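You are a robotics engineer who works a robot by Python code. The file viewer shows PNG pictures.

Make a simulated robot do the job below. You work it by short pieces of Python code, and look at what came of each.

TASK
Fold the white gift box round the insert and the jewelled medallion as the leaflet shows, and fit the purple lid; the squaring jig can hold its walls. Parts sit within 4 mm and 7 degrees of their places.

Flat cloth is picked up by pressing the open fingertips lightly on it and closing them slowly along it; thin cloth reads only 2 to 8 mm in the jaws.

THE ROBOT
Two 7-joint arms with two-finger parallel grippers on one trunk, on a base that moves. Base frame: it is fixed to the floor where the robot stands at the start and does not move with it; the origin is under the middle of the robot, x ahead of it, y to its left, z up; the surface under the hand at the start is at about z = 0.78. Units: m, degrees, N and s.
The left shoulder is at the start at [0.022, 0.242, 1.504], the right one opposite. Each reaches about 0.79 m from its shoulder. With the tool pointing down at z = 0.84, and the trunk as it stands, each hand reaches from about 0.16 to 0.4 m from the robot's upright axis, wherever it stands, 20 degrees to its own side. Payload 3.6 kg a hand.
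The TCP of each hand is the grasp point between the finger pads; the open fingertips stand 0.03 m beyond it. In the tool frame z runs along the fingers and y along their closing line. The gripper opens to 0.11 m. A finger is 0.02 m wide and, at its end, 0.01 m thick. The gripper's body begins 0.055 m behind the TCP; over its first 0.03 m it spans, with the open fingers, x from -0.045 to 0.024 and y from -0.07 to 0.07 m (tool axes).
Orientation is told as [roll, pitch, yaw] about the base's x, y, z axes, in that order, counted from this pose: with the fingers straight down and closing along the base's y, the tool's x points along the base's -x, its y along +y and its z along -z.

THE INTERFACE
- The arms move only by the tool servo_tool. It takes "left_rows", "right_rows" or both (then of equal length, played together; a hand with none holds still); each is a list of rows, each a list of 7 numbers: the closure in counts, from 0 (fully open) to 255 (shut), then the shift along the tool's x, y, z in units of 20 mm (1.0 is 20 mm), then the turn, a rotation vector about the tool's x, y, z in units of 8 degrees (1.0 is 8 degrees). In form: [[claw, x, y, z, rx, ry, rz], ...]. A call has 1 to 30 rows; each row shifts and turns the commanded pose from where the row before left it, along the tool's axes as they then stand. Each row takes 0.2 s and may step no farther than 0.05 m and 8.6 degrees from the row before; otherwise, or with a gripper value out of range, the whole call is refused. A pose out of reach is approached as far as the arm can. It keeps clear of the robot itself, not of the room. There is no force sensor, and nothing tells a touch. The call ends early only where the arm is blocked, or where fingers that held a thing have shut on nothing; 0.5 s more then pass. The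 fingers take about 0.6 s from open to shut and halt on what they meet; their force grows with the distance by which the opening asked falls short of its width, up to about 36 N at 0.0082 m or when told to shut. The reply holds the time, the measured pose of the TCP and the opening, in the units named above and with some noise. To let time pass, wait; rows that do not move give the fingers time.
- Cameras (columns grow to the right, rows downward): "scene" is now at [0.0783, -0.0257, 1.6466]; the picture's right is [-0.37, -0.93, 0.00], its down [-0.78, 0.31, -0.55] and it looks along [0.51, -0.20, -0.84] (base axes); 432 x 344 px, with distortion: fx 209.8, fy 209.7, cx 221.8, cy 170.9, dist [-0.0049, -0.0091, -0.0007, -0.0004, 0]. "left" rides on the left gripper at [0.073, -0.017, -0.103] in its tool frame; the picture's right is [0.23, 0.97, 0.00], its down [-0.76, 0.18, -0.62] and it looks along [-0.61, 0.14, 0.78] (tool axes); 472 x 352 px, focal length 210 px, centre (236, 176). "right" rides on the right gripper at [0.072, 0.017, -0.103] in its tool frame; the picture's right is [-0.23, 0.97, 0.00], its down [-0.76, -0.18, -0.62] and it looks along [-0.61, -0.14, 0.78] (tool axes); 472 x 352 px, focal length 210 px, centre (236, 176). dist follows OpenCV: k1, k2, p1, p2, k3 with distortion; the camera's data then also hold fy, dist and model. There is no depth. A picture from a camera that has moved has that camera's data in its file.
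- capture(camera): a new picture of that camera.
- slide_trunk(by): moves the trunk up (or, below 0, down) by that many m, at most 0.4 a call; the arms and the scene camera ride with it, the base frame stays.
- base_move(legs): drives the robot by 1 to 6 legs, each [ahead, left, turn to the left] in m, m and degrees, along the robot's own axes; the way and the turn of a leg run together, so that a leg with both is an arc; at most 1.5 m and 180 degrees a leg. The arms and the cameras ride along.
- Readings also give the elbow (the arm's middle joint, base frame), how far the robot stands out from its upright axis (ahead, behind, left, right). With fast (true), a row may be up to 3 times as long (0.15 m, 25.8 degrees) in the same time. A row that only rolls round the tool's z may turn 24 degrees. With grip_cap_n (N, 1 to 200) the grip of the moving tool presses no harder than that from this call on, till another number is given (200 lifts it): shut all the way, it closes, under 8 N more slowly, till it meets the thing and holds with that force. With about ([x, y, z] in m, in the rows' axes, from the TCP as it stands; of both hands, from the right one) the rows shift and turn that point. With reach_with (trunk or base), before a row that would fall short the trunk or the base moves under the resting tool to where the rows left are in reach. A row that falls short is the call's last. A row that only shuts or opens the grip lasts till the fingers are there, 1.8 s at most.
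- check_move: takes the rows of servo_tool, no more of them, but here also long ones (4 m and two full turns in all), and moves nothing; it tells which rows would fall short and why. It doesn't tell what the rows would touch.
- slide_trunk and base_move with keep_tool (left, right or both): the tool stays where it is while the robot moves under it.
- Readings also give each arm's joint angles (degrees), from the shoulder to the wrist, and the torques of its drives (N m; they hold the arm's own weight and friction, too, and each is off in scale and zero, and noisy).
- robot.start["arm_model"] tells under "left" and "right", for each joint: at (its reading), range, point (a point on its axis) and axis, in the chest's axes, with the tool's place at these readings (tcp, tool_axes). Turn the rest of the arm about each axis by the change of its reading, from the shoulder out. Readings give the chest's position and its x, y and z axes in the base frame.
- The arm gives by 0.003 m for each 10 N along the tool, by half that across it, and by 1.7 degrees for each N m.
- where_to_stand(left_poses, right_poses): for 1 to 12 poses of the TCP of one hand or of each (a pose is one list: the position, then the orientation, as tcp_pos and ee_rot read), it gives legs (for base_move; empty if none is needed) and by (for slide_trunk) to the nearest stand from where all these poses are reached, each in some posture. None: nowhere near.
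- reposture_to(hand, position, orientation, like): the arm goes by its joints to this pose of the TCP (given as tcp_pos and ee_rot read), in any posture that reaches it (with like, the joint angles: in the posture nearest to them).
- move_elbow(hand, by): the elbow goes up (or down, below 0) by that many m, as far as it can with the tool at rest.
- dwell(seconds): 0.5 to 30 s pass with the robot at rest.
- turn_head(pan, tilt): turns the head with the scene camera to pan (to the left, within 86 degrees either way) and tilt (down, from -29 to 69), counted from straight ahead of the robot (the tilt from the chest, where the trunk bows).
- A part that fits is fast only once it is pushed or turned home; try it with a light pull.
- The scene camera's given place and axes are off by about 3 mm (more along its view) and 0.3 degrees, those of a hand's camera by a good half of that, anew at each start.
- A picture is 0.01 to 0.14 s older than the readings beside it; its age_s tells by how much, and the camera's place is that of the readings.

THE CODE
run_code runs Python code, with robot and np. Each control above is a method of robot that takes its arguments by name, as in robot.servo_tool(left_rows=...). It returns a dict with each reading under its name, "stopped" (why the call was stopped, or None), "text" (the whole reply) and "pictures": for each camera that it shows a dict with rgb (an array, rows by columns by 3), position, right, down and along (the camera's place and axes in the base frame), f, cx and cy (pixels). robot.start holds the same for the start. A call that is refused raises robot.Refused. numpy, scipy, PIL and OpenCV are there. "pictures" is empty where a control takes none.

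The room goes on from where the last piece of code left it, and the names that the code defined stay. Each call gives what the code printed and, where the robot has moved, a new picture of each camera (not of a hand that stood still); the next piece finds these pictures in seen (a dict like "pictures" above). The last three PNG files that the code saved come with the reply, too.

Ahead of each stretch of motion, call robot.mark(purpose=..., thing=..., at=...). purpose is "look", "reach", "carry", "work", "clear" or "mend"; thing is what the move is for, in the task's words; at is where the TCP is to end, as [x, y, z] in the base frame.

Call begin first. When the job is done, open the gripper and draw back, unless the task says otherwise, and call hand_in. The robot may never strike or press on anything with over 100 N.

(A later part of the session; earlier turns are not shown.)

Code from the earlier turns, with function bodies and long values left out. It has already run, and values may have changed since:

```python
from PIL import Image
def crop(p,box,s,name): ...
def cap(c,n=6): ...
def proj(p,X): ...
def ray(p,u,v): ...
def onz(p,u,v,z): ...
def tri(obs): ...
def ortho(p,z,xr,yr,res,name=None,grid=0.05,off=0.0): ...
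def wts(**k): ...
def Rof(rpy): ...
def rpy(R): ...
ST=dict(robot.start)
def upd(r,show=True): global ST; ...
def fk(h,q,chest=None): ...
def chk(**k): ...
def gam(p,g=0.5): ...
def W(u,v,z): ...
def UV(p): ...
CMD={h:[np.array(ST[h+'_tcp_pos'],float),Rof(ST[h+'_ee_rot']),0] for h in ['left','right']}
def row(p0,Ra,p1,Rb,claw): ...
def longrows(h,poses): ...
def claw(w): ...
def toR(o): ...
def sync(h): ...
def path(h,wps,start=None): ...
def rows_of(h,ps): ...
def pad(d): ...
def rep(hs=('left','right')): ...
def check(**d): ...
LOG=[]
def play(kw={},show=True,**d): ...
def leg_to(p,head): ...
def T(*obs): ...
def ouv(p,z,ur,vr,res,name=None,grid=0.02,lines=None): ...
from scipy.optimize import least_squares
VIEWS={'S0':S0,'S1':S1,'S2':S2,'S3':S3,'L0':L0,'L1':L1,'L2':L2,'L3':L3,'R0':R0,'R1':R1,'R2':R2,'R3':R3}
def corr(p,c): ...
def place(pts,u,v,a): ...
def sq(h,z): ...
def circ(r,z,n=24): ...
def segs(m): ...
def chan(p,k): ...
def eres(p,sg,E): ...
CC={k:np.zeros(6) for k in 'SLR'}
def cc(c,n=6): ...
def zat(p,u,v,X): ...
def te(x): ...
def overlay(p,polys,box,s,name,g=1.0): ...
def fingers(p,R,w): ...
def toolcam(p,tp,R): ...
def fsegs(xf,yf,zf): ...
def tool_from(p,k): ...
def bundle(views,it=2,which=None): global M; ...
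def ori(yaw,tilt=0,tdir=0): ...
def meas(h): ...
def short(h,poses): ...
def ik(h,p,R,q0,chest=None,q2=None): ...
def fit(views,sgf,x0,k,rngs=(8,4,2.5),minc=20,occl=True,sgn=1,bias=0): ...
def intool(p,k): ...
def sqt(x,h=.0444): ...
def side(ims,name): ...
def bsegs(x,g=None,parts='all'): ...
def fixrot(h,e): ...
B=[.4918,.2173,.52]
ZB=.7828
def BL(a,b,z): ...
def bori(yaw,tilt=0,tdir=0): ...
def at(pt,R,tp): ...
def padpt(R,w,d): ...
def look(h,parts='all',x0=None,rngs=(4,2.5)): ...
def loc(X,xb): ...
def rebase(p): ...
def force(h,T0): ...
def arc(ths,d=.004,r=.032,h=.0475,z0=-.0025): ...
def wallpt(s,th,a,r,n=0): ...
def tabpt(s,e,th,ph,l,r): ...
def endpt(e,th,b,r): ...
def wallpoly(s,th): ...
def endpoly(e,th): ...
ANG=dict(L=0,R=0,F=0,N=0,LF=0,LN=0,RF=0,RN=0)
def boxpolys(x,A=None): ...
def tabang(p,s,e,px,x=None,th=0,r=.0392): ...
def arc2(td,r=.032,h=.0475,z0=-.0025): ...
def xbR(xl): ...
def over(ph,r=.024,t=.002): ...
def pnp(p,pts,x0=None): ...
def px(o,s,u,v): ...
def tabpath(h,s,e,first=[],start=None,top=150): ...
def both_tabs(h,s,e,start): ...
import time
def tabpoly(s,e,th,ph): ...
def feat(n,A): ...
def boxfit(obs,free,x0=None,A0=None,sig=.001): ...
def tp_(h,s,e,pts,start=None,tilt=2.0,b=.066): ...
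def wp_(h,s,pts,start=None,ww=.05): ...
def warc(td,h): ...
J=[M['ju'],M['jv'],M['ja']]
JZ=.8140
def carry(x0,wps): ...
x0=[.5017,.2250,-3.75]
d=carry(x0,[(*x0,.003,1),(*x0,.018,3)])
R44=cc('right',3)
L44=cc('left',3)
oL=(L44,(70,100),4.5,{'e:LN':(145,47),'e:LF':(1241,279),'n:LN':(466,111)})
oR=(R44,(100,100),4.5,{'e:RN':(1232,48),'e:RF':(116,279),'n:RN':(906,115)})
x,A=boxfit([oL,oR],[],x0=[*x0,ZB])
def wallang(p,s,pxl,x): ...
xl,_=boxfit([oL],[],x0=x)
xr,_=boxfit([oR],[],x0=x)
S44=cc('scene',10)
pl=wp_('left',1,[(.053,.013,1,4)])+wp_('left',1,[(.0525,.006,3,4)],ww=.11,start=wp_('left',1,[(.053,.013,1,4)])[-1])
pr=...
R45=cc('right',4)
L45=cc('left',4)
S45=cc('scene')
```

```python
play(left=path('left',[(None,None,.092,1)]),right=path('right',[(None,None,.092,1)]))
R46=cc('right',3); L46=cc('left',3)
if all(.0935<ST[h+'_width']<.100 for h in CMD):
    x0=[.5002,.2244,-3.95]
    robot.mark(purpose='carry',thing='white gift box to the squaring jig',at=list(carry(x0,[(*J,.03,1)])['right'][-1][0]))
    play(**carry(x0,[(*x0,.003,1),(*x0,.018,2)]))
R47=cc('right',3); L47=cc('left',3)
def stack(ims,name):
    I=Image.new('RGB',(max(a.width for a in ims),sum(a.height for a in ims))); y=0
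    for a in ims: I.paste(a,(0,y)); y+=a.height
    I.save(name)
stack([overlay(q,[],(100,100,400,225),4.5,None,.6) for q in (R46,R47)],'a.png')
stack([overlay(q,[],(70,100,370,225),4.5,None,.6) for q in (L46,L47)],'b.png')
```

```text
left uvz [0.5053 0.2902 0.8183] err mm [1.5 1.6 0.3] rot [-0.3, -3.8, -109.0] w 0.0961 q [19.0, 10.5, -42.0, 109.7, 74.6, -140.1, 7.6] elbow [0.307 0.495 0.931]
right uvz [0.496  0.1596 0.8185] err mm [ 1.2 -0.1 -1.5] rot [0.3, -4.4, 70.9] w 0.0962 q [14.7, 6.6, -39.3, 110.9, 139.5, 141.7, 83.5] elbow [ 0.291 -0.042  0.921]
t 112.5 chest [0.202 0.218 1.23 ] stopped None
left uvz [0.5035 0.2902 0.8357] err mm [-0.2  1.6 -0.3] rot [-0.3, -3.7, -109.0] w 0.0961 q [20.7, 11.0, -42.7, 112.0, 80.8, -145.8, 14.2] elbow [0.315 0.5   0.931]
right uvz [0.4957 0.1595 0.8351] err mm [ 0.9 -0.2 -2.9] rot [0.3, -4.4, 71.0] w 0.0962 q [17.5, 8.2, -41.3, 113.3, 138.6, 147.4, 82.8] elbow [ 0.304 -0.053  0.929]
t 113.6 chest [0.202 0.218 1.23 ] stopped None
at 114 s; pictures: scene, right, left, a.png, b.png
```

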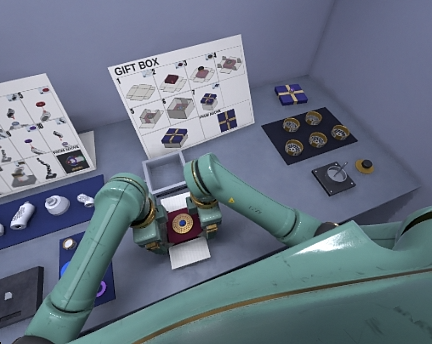

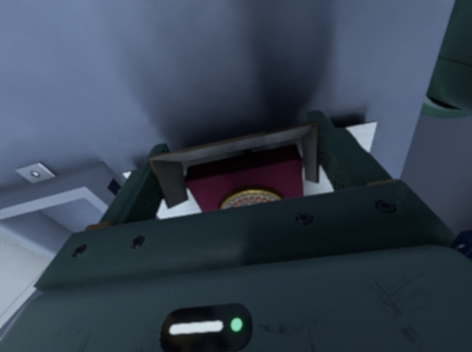

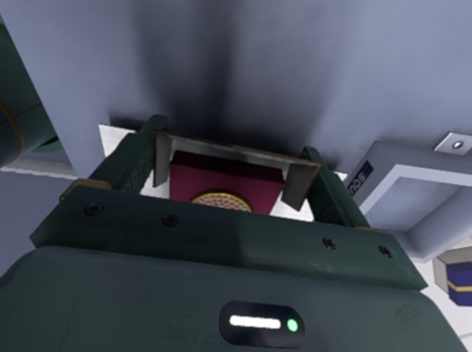

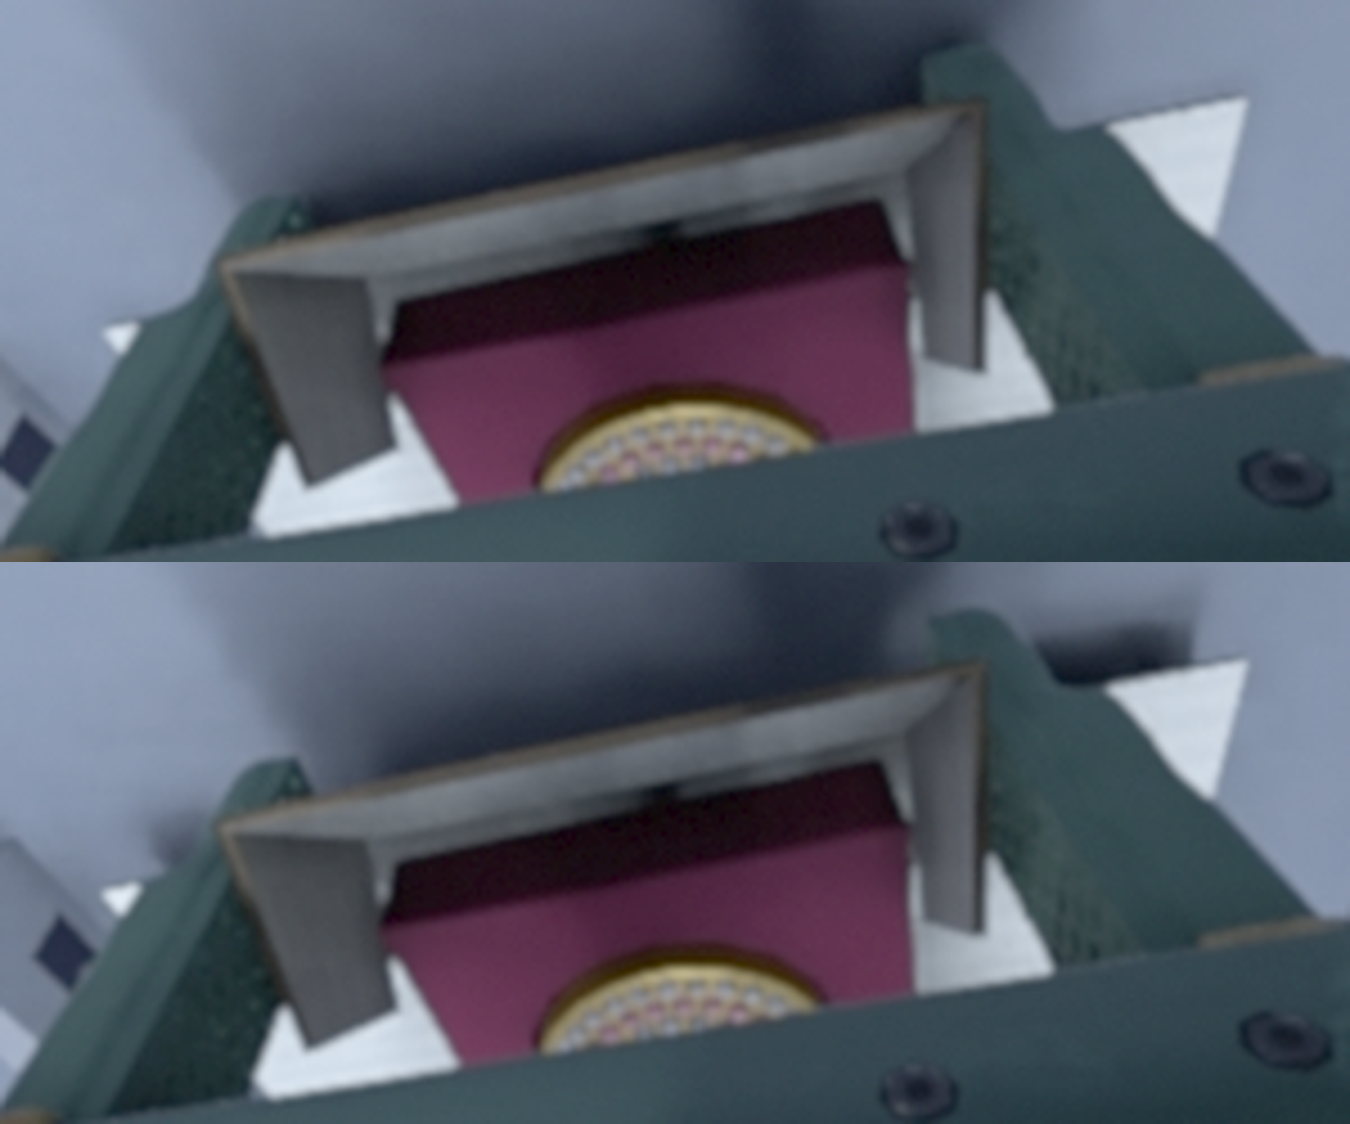

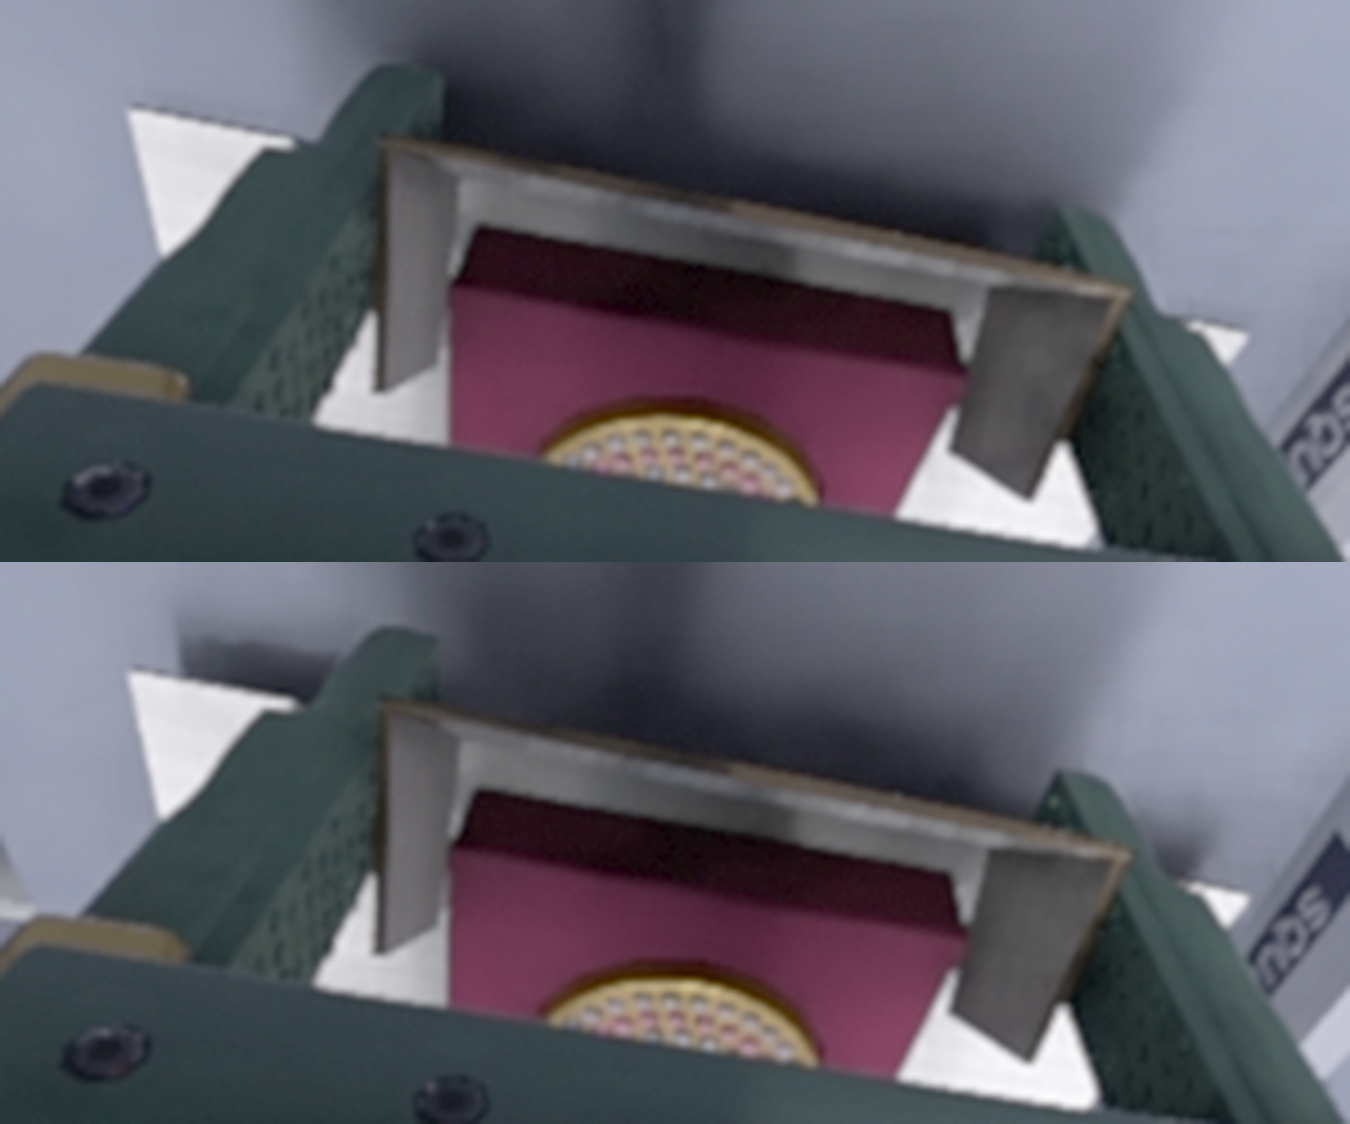

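```python
C={n:corr(p,CC[n[0]]) for n,p in VIEWS.items()}
side([ouv(C[n],.7815,(0.70,0.88),(0.0,0.34),0.0005) for n in ('S3','L3')],'a.png')
side([ouv(C['R3'],.7815,(0.70,0.88),(-0.2,0.34),0.0005)],'b.png')
side([overlay(C['S2'],[],(115,45,245,145),5.5,None),overlay(C['S3'],[],(115,55,245,175),5.5,None)],'c.png')
```

```text
at 114 s; pictures: a.png, b.png, c.png
```

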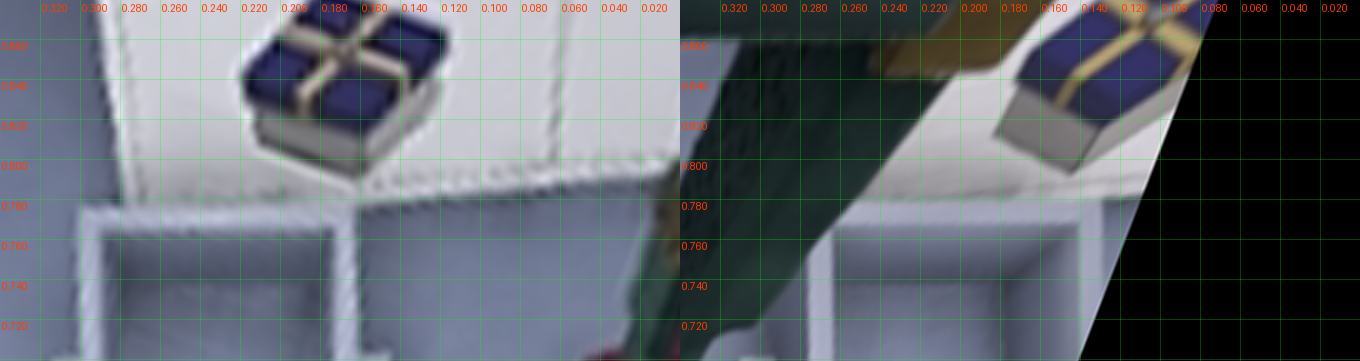

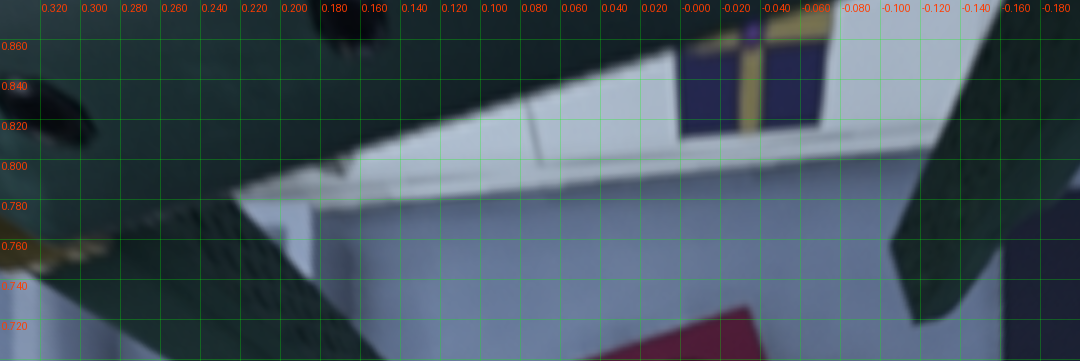

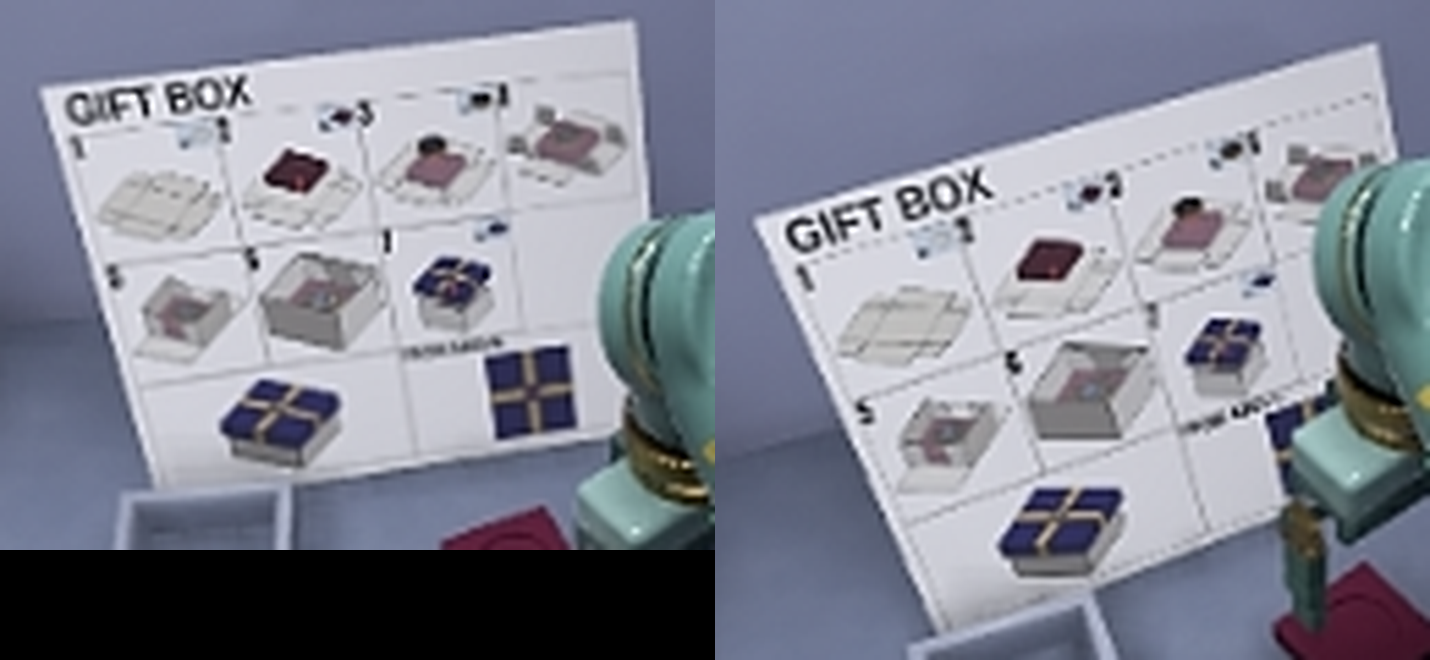

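```python
TL,e1=tri([(C['S2'],*px((115,45),5.5,38,86)),(C['S3'],*px((115,55),5.5,751-715,216)),(C['S0'],*px((125,75),9,100,175))])
TR,e2=tri([(C['S2'],*px((115,45),5.5,636,18)),(C['S3'],*px((115,55),5.5,1378-715,41)),(C['S0'],*px((125,75),9,927,67))])
TL,TR=UV(TL),UV(TR); print(TL,TR,e1,e2)
Pp=np.array([TL,TR,[.7755,.18,.7815],[.806,-.12,.7815]])
co=np.linalg.lstsq(np.c_[np.ones(4),Pp[:,1],Pp[:,2]-.7815],Pp[:,0],rcond=None)[0]; print(co,np.degrees(np.arctan(co[2])))
for v in (.18,.275):
    print(v,[round(co@[1,v,z-.7815],4) for z in (.815,.825,.835,.86)])
```

```text
[0.9141 0.2921 1.0479] [ 0.9555 -0.1282  1.0481] [array([ 0.09, -0.05]), array([0.03, 0.07]), array([-0.09, -0.01])] [array([0.04, 0.14]), array([-0.02, -0.28]), array([-0.04,  0.1 ])]
[ 0.7937 -0.0995  0.56  ] 29.24736097007918
0.18 [np.float64(0.7946), np.float64(0.8002), np.float64(0.8058), np.float64(0.8198)]
0.275 [np.float64(0.7851), np.float64(0.7907), np.float64(0.7963), np.float64(0.8103)]
at 114 s; pictures: none, as the robot has not moved
```

```python
d=carry(x0,[(.505,.2246,-3.6,.020,2),(.520,.225,-3.0,.030,1),(.665,.229,.2,.031,6),(.6825,J[1],J[2],.025,2)])
assert check(**d)
play(**d)
R48=cc('right'); L48=cc('left'); S48=cc('scene'); ANG.update(LF=90,LN=90,RF=90,RN=90,L=52,R=49)
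x=[.6825,J[1],J[2],ZB+.042]
def jigpolys(j=J,z=JZ): return list(place(sq(.0662,z),*j))+list(place(sq(.055,z),*j))
overlay(R48,boxpolys(x)+jigpolys(),(100,75,400,225),4.5,'a.png',.6)
overlay(L48,boxpolys(x)+jigpolys(),(70,75,370,225),4.5,'b.png',.6)
```

```text
left uvz [0.6813 0.2934 0.8623] err mm [ 0.2 -0.3  1.3] rot [-0.1, -3.7, -105.1] w 0.0961 q [49.1, 5.5, -42.2, 73.0, 78.5, -125.5, -7.0] elbow [0.448 0.472 1.012]
right uvz [0.6799 0.1632 0.8623] err mm [-2.2 -1.3 -0.7] rot [0.2, -4.4, 75.0] w 0.0962 q [42.5, -6.6, -24.4, 71.8, 144.4, 133.3, 68.8] elbow [0.427 0.024 0.993]
t 116.4 chest [0.203 0.218 1.23 ] stopped None
at 116 s; pictures: scene, right, left, a.png, b.png
```

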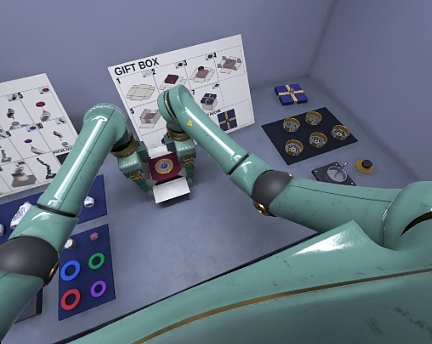

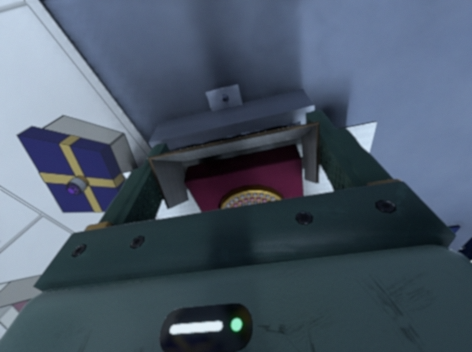

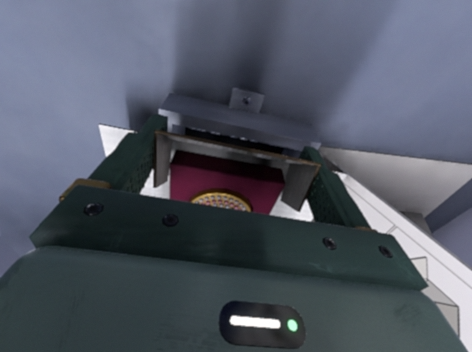

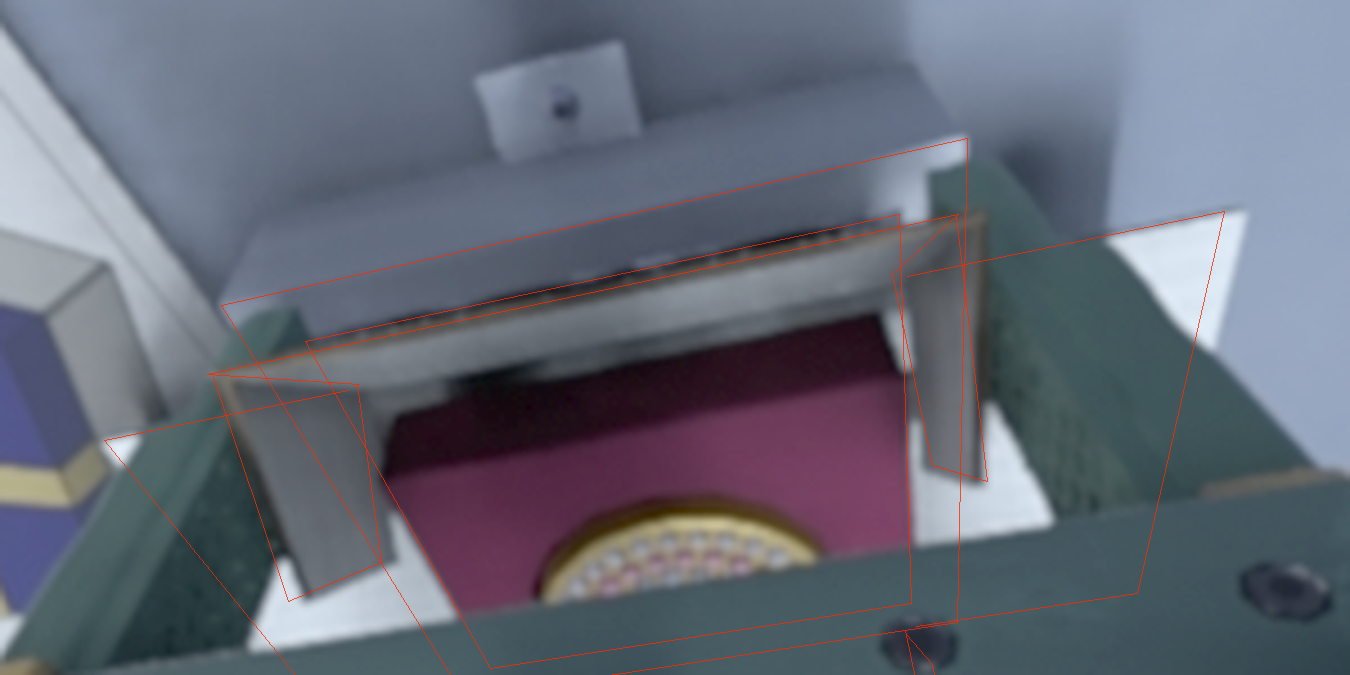

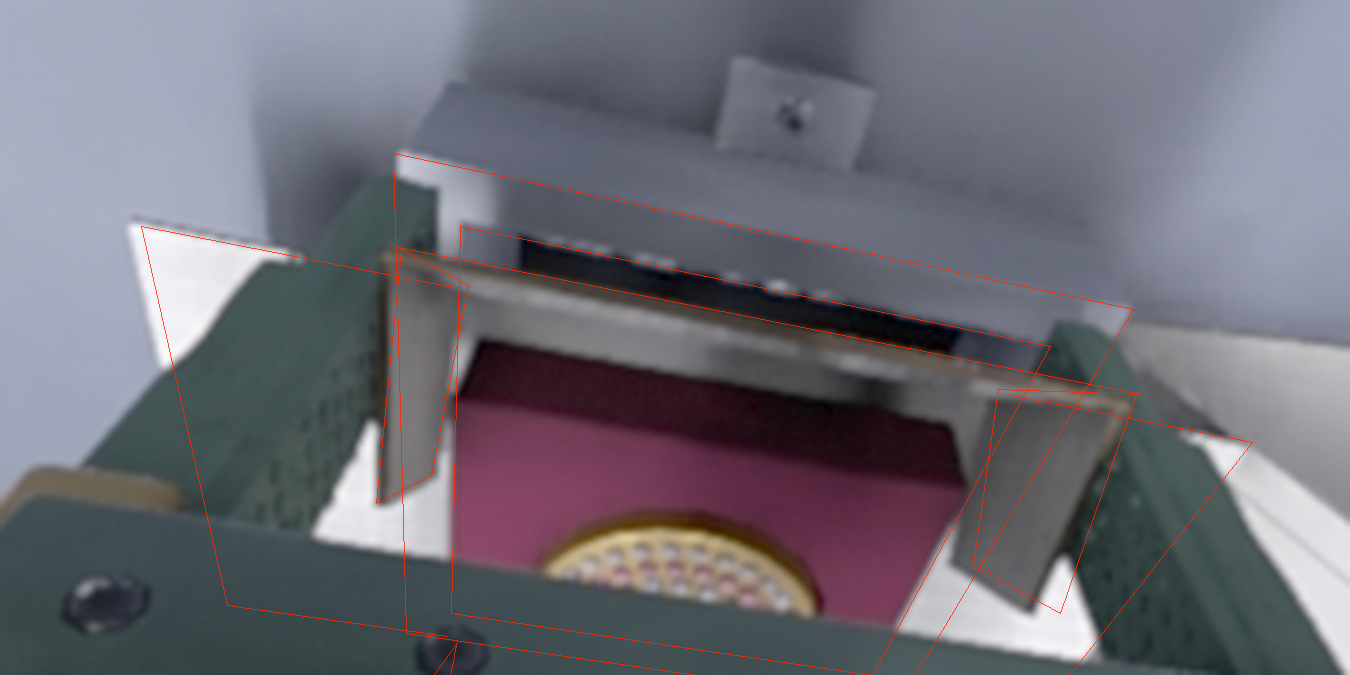

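```python
oL=(L48,(70,75),4.5,{'e:LN':(128,221),'e:LF':(1249,442)}); oR=(R48,(100,75),4.5,{'e:RN':(1249,210),'e:RF':(103,442)})
xl,_=boxfit([oL],[],x0=x); xr,_=boxfit([oR],[],x0=x); xx,_=boxfit([oL,oR],[],x0=x)
print('left edge',UV(place([0,.0497,xl[3]],*xl[:3])),'right edge',UV(place([0,-.0497,xr[3]],*xr[:3])))
jl=pnp(L48,[([-.0662,.0662,0],px((70,75),4.5,397,151)),([.0662,.0662,0],px((70,75),4.5,1130,309))],[*J,JZ])
jr=pnp(R48,[([-.0662,-.0662,0],px((100,75),4.5,966,134)),([.0662,-.0662,0],px((100,75),4.5,220,301))],[*J,JZ])
print('jig left',UV(place([0,.0497,jl[3]],*jl[:3])),'jig right',UV(place([0,-.0497,jr[3]],*jr[:3])),J)
T0={h:np.array(ST[h+'_joint torques']) for h in CMD}
overlay(S48,boxpolys(xx)+jigpolys(),(125,135,205,215),11,'a.png',.8)
```

```text
box [0.681  0.2302 0.25   0.8256] {} res [0. 0.] view shifts [array([-0.,  0., -0.])]
box [0.6806 0.2279 0.3327 0.8276] {} res [0. 0.] view shifts [array([-0., -0., -0.])]
box [0.6808 0.2291 0.2781 0.8265] {} res [0.2 0.1 0.3 0.3] view shifts [array([ 0.2,  1. , -0.8]), array([-0.2, -1. ,  0.8])]
left edge [0.6807 0.2799 0.8256] right edge [0.6809 0.1782 0.8276]
pnp [0.686  0.2288 0.2053 0.8126] 0.0
pnp [0.6861 0.2288 0.4535 0.8134] 0.0
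jig left [0.6858 0.2785 0.8126] jig right [0.6865 0.1791 0.8134] [np.float64(0.6860224815089768), np.float64(0.22936330267428878), np.float64(0.4578538647723186)]
at 116 s; pictures: a.png
```

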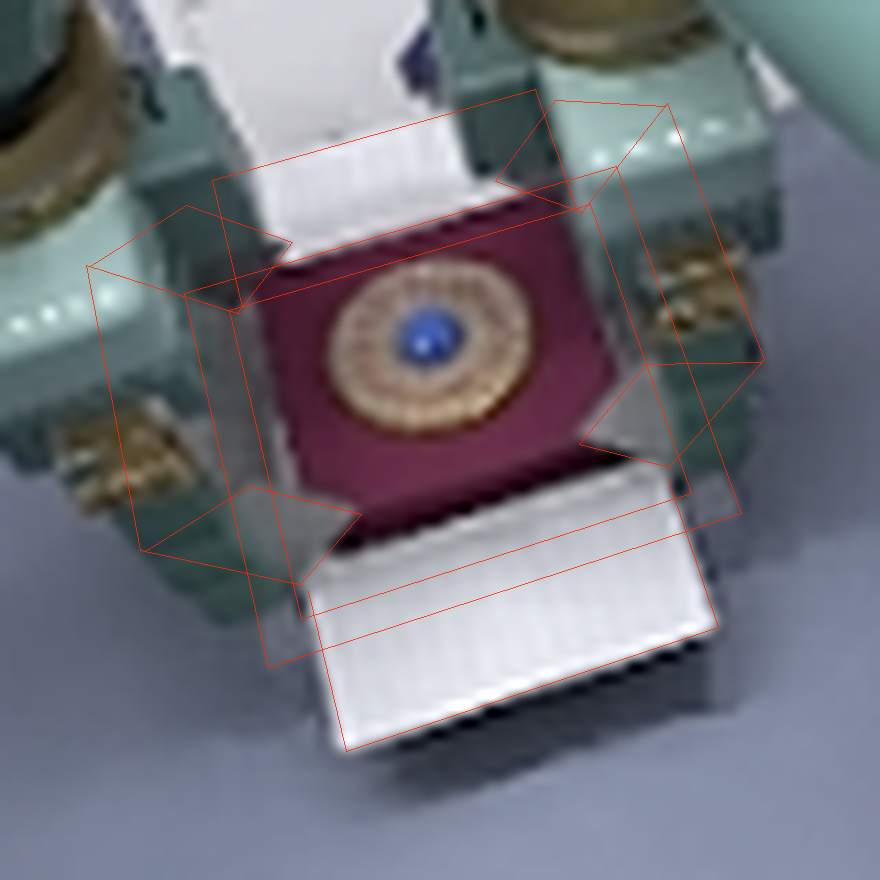

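```python
x0=[.6808,.2291,.33]
robot.mark(purpose='work',thing='white gift box: end walls, in the squaring jig',at=list(CMD['right'][0]+W(.005,0,-.0165)))
play(**carry(x0,[(.6843,.2288,.38,-.008,2),(.6848,.2288,.38,-.012,2),(.6860,.2288,.38,-.0135,1),(.6860,.2288,.38,-.017,3)])); print(force('left',T0),force('right',T0))
time.sleep(.7)
R49=cc('right'); L49=cc('left'); S49=cc('scene'); ANG.update(F=45,N=45)
x=[*J,JZ-.003]
overlay(R49,boxpolys(x)+jigpolys(),(70,75,400,225),4.2,'a.png',.6)
overlay(L49,boxpolys(x)+jigpolys(),(70,75,400,225),4.2,'b.png',.6)
side([overlay(S49,[],(130,140,200,215),9,None,.8),overlay(S49,boxpolys(x)+jigpolys(),(130,140,200,215),9,None,.8)],'c.png')
```

```text
left uvz [0.6858 0.2933 0.8491] err mm [-0.4 -0.1  5.1] rot [-0.1, -4.0, -104.7] w 0.0961 q [49.4, 4.8, -42.3, 69.1, 75.5, -120.8, -11.0] elbow [0.449 0.469 1.016]
right uvz [0.6871 0.1639 0.849 ] err mm [-0.3 -0.3  3. ] rot [0.2, -4.5, 75.1] w 0.0962 q [42.7, -8.3, -21.7, 67.6, 145.0, 128.4, 69.2] elbow [0.428 0.03  0.996]
t 118.3 chest [0.2   0.217 1.23 ] stopped None
[-5.2  2.9 15.5] [1.1 0.4 5.2]
at 118 s; pictures: scene, right, left, a.png, b.png, c.png
```

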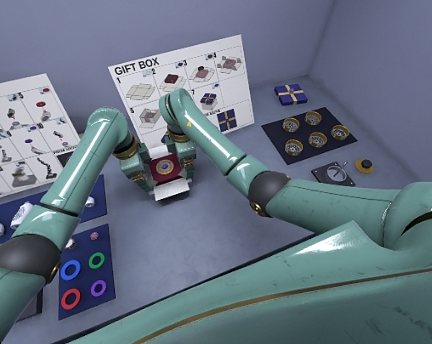

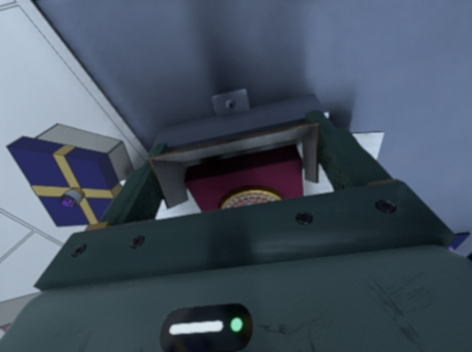

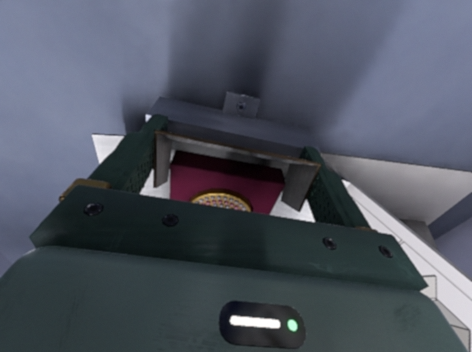

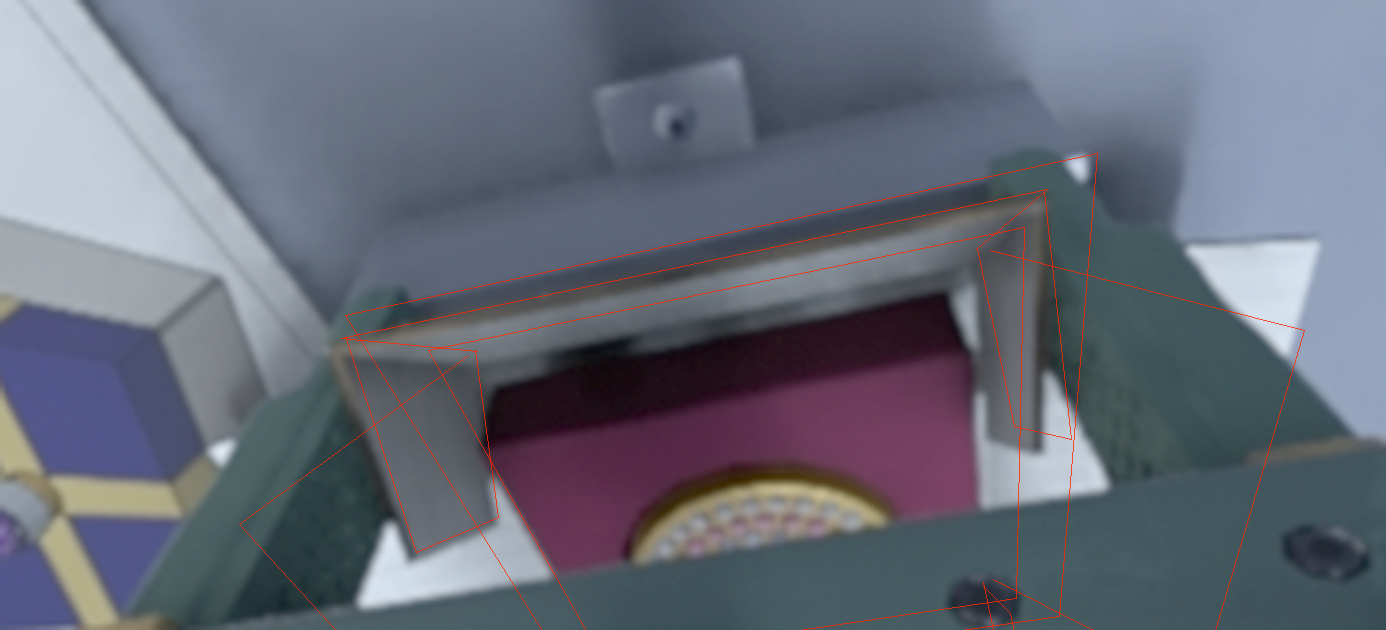

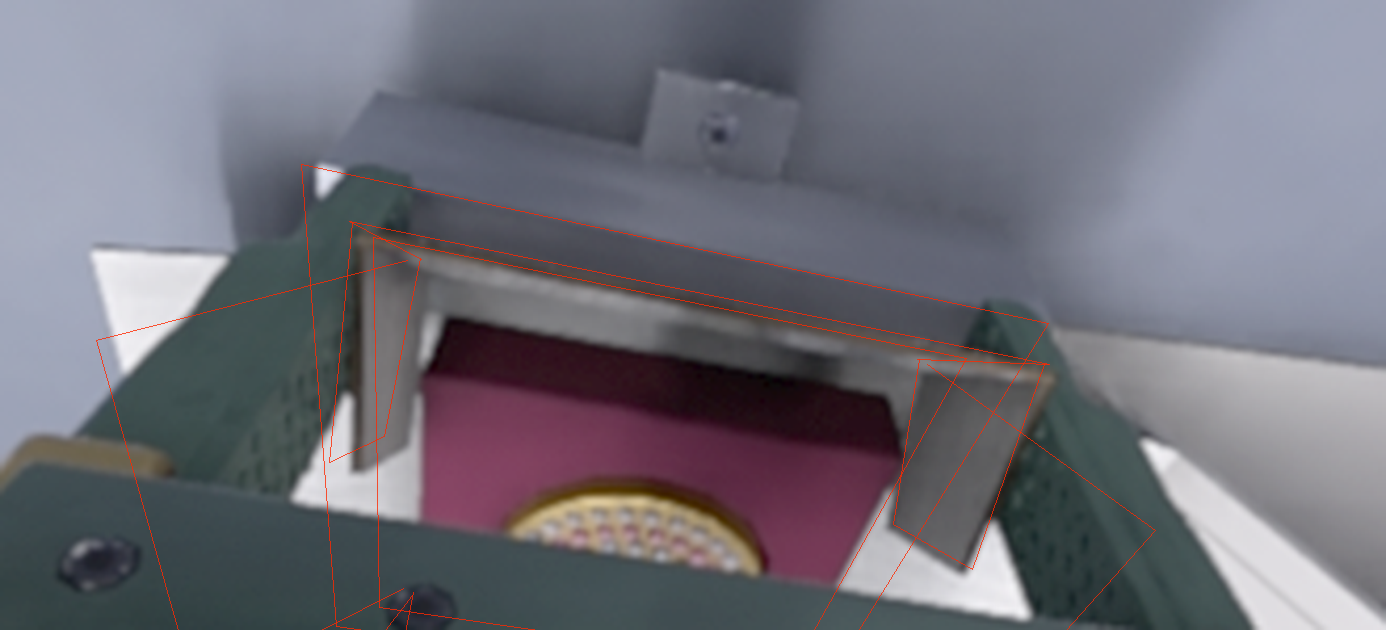

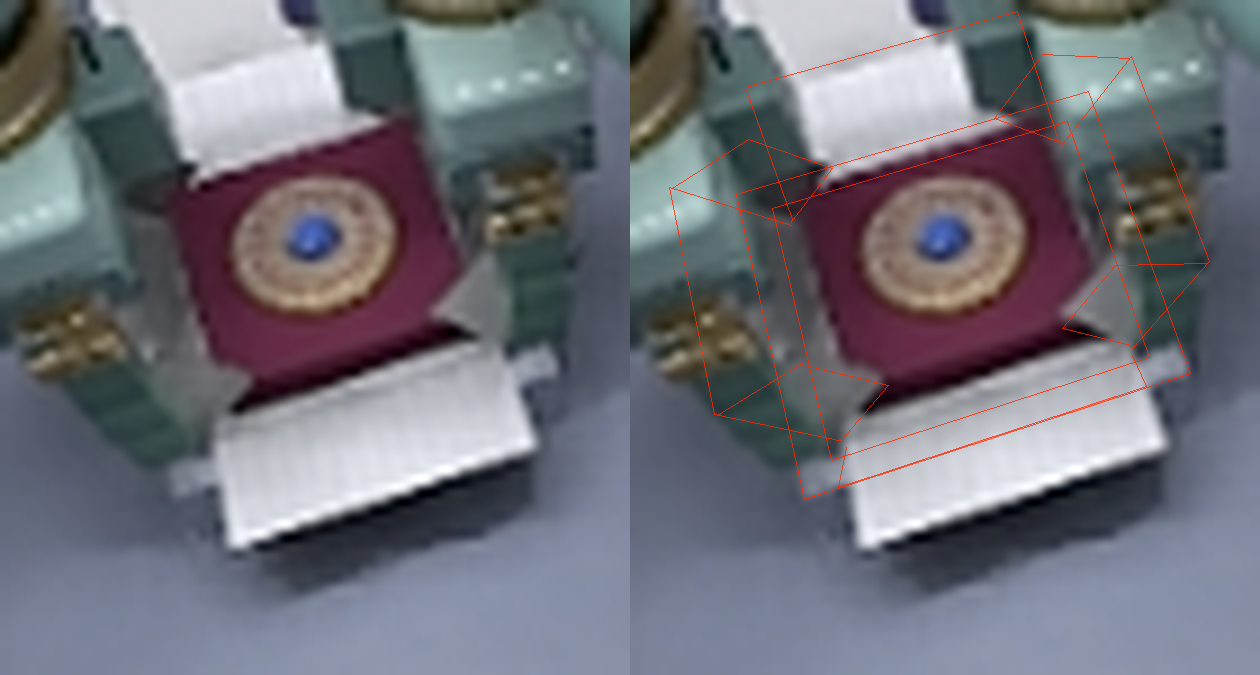

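```python
def campose(p): return np.stack([p['right'],p['down'],p['along']],1),p['position']
def move_with(p0,p1,X):
    A0,c0=campose(p0);A1,c1=campose(p1); return c1+A1@A0.T@(X-c0)
def endang(p,e,s,pxl,f):
    ths=np.arange(-10,100,.25); d=[np.linalg.norm(proj(p,f(endpt(e,t,s*.0497,.0498)))-pxl) for t in ths]; i=np.argmin(d); return ths[i],round(d[i],1)
for p0,p1,xb_,j0,s,o0,o1,m0,m1,eN,eF in [(L48,L49,xl,jl,1,(70,75),(70,75),[(397,151),(733,58),(876,91)],[(315,164),(658,69),(799,100)],(91,249),(1177,455)),
    (R48,R49,xr,jr,-1,(100,75),(70,75),[(966,134),(473,77),(622,41)],[(1089,153),(594,94),(738,57)],(1320,241),(207,447))]:
    P3=[onz(p0,*px(o0,4.5,*m),z) for m,z in zip(m0,[j0[3],j0[3]-.028,j0[3]-.028])]
    sft=least_squares(lambda d:np.concatenate([proj(p1,X+d)-px(o1,4.2,*m) for X,m in zip(P3,m1)]),np.zeros(3))
    f=lambda a: move_with(p0,p1,place(np.array(a)+[0,0,xb_[3]],*xb_[:3]))
    print(s,'res',np.abs(sft.fun).max().round(2),'edge near/far in jig',loc(f([-.05,s*.0497,0])-sft.x,j0),loc(f([.05,s*.0497,0])-sft.x,j0),'N',endang(p1,-1,s,px(o1,4.2,*eN),f),'F',endang(p1,1,s,px(o1,4.2,*eF),f))
side([overlay(q,[],(300,125,400,215),7,None,1) for q in (L48,L49)],'a.png')
```

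```text
1 res 0.58 edge near/far in jig [-0.0498  0.0499 -0.0003] [ 0.0502  0.0507 -0.0003] N (np.float64(15.5), np.float64(0.2)) F (np.float64(14.5), np.float64(1.4))
-1 res 0.65 edge near/far in jig [-0.0498 -0.0509  0.0013] [ 0.0502 -0.051   0.0013] N (np.float64(15.5), np.float64(0.8)) F (np.float64(11.75), np.float64(0.0))
at 118 s; pictures: a.png
```

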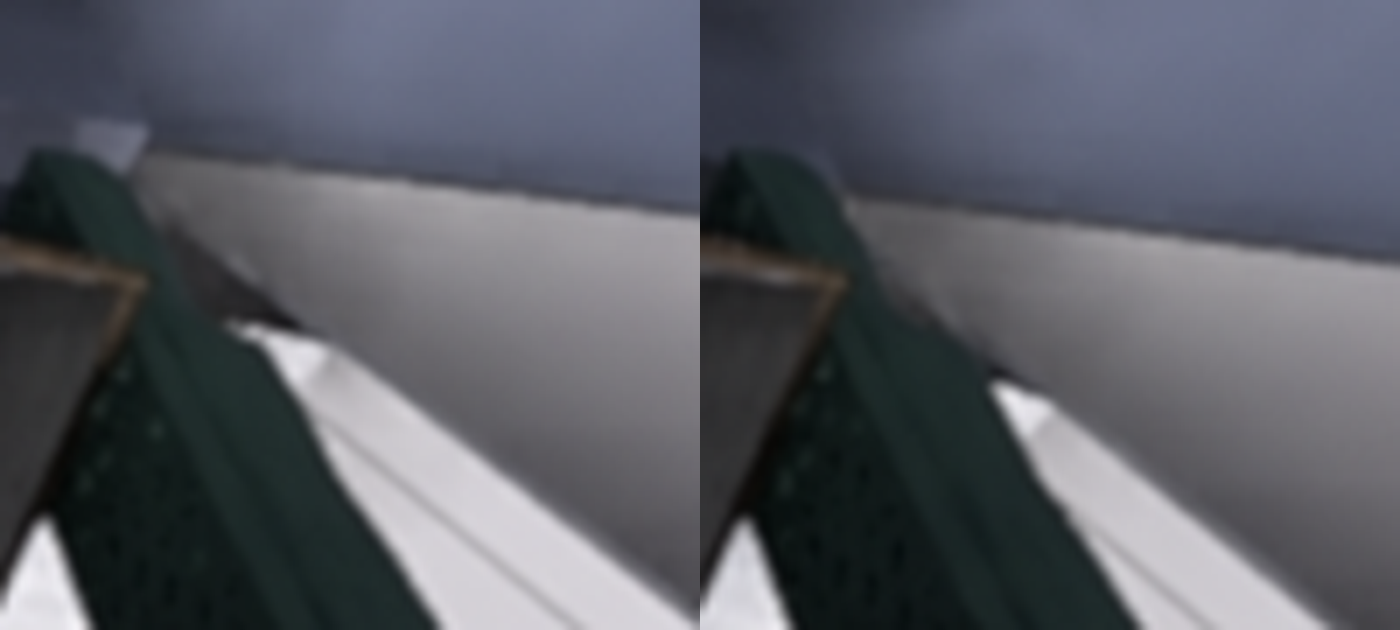

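```python
play(left=path('left',[(CMD['left'][0]+W(-.0004,0,-.0035),None,None,4)]),right=path('right',[(CMD['right'][0]+W(0,0,-.006),None,None,4)])); print(force('left',T0),force('right',T0))
time.sleep(.7)
R50=cc('right'); L50=cc('left'); S50=cc('scene'); ANG.update(F=40,N=40)
x=[*J,JZ-.002]
overlay(R50,boxpolys(x)+jigpolys(),(70,75,400,225),4.2,'a.png',.6)
overlay(L50,boxpolys(x)+jigpolys(),(70,75,400,225),4.2,'b.png',.6)
side([overlay(S50,[],(130,140,200,215),9,None,.8),overlay(S50,boxpolys(x)+jigpolys(),(130,140,200,215),9,None,.8)],'c.png')
```

```text
left uvz [0.6861 0.2949 0.8444] err mm [0.3 1.5 3.9] rot [-0.1, -4.0, -104.6] w 0.0961 q [49.2, 4.8, -42.6, 68.6, 74.6, -119.6, -11.8] elbow [0.445 0.469 1.011]
right uvz [0.6881 0.1635 0.8429] err mm [ 0.7 -0.6  2.9] rot [0.1, -4.5, 75.1] w 0.0962 q [42.3, -8.7, -20.9, 66.9, 145.0, 126.8, 69.6] elbow [0.425 0.036 0.994]
t 119.5 chest [0.2   0.217 1.229] stopped None
[3.4 1.3 6.6] [-4.1 -1.1 13.7]
at 119 s; pictures: scene, right, left, a.png, b.png, c.png
```

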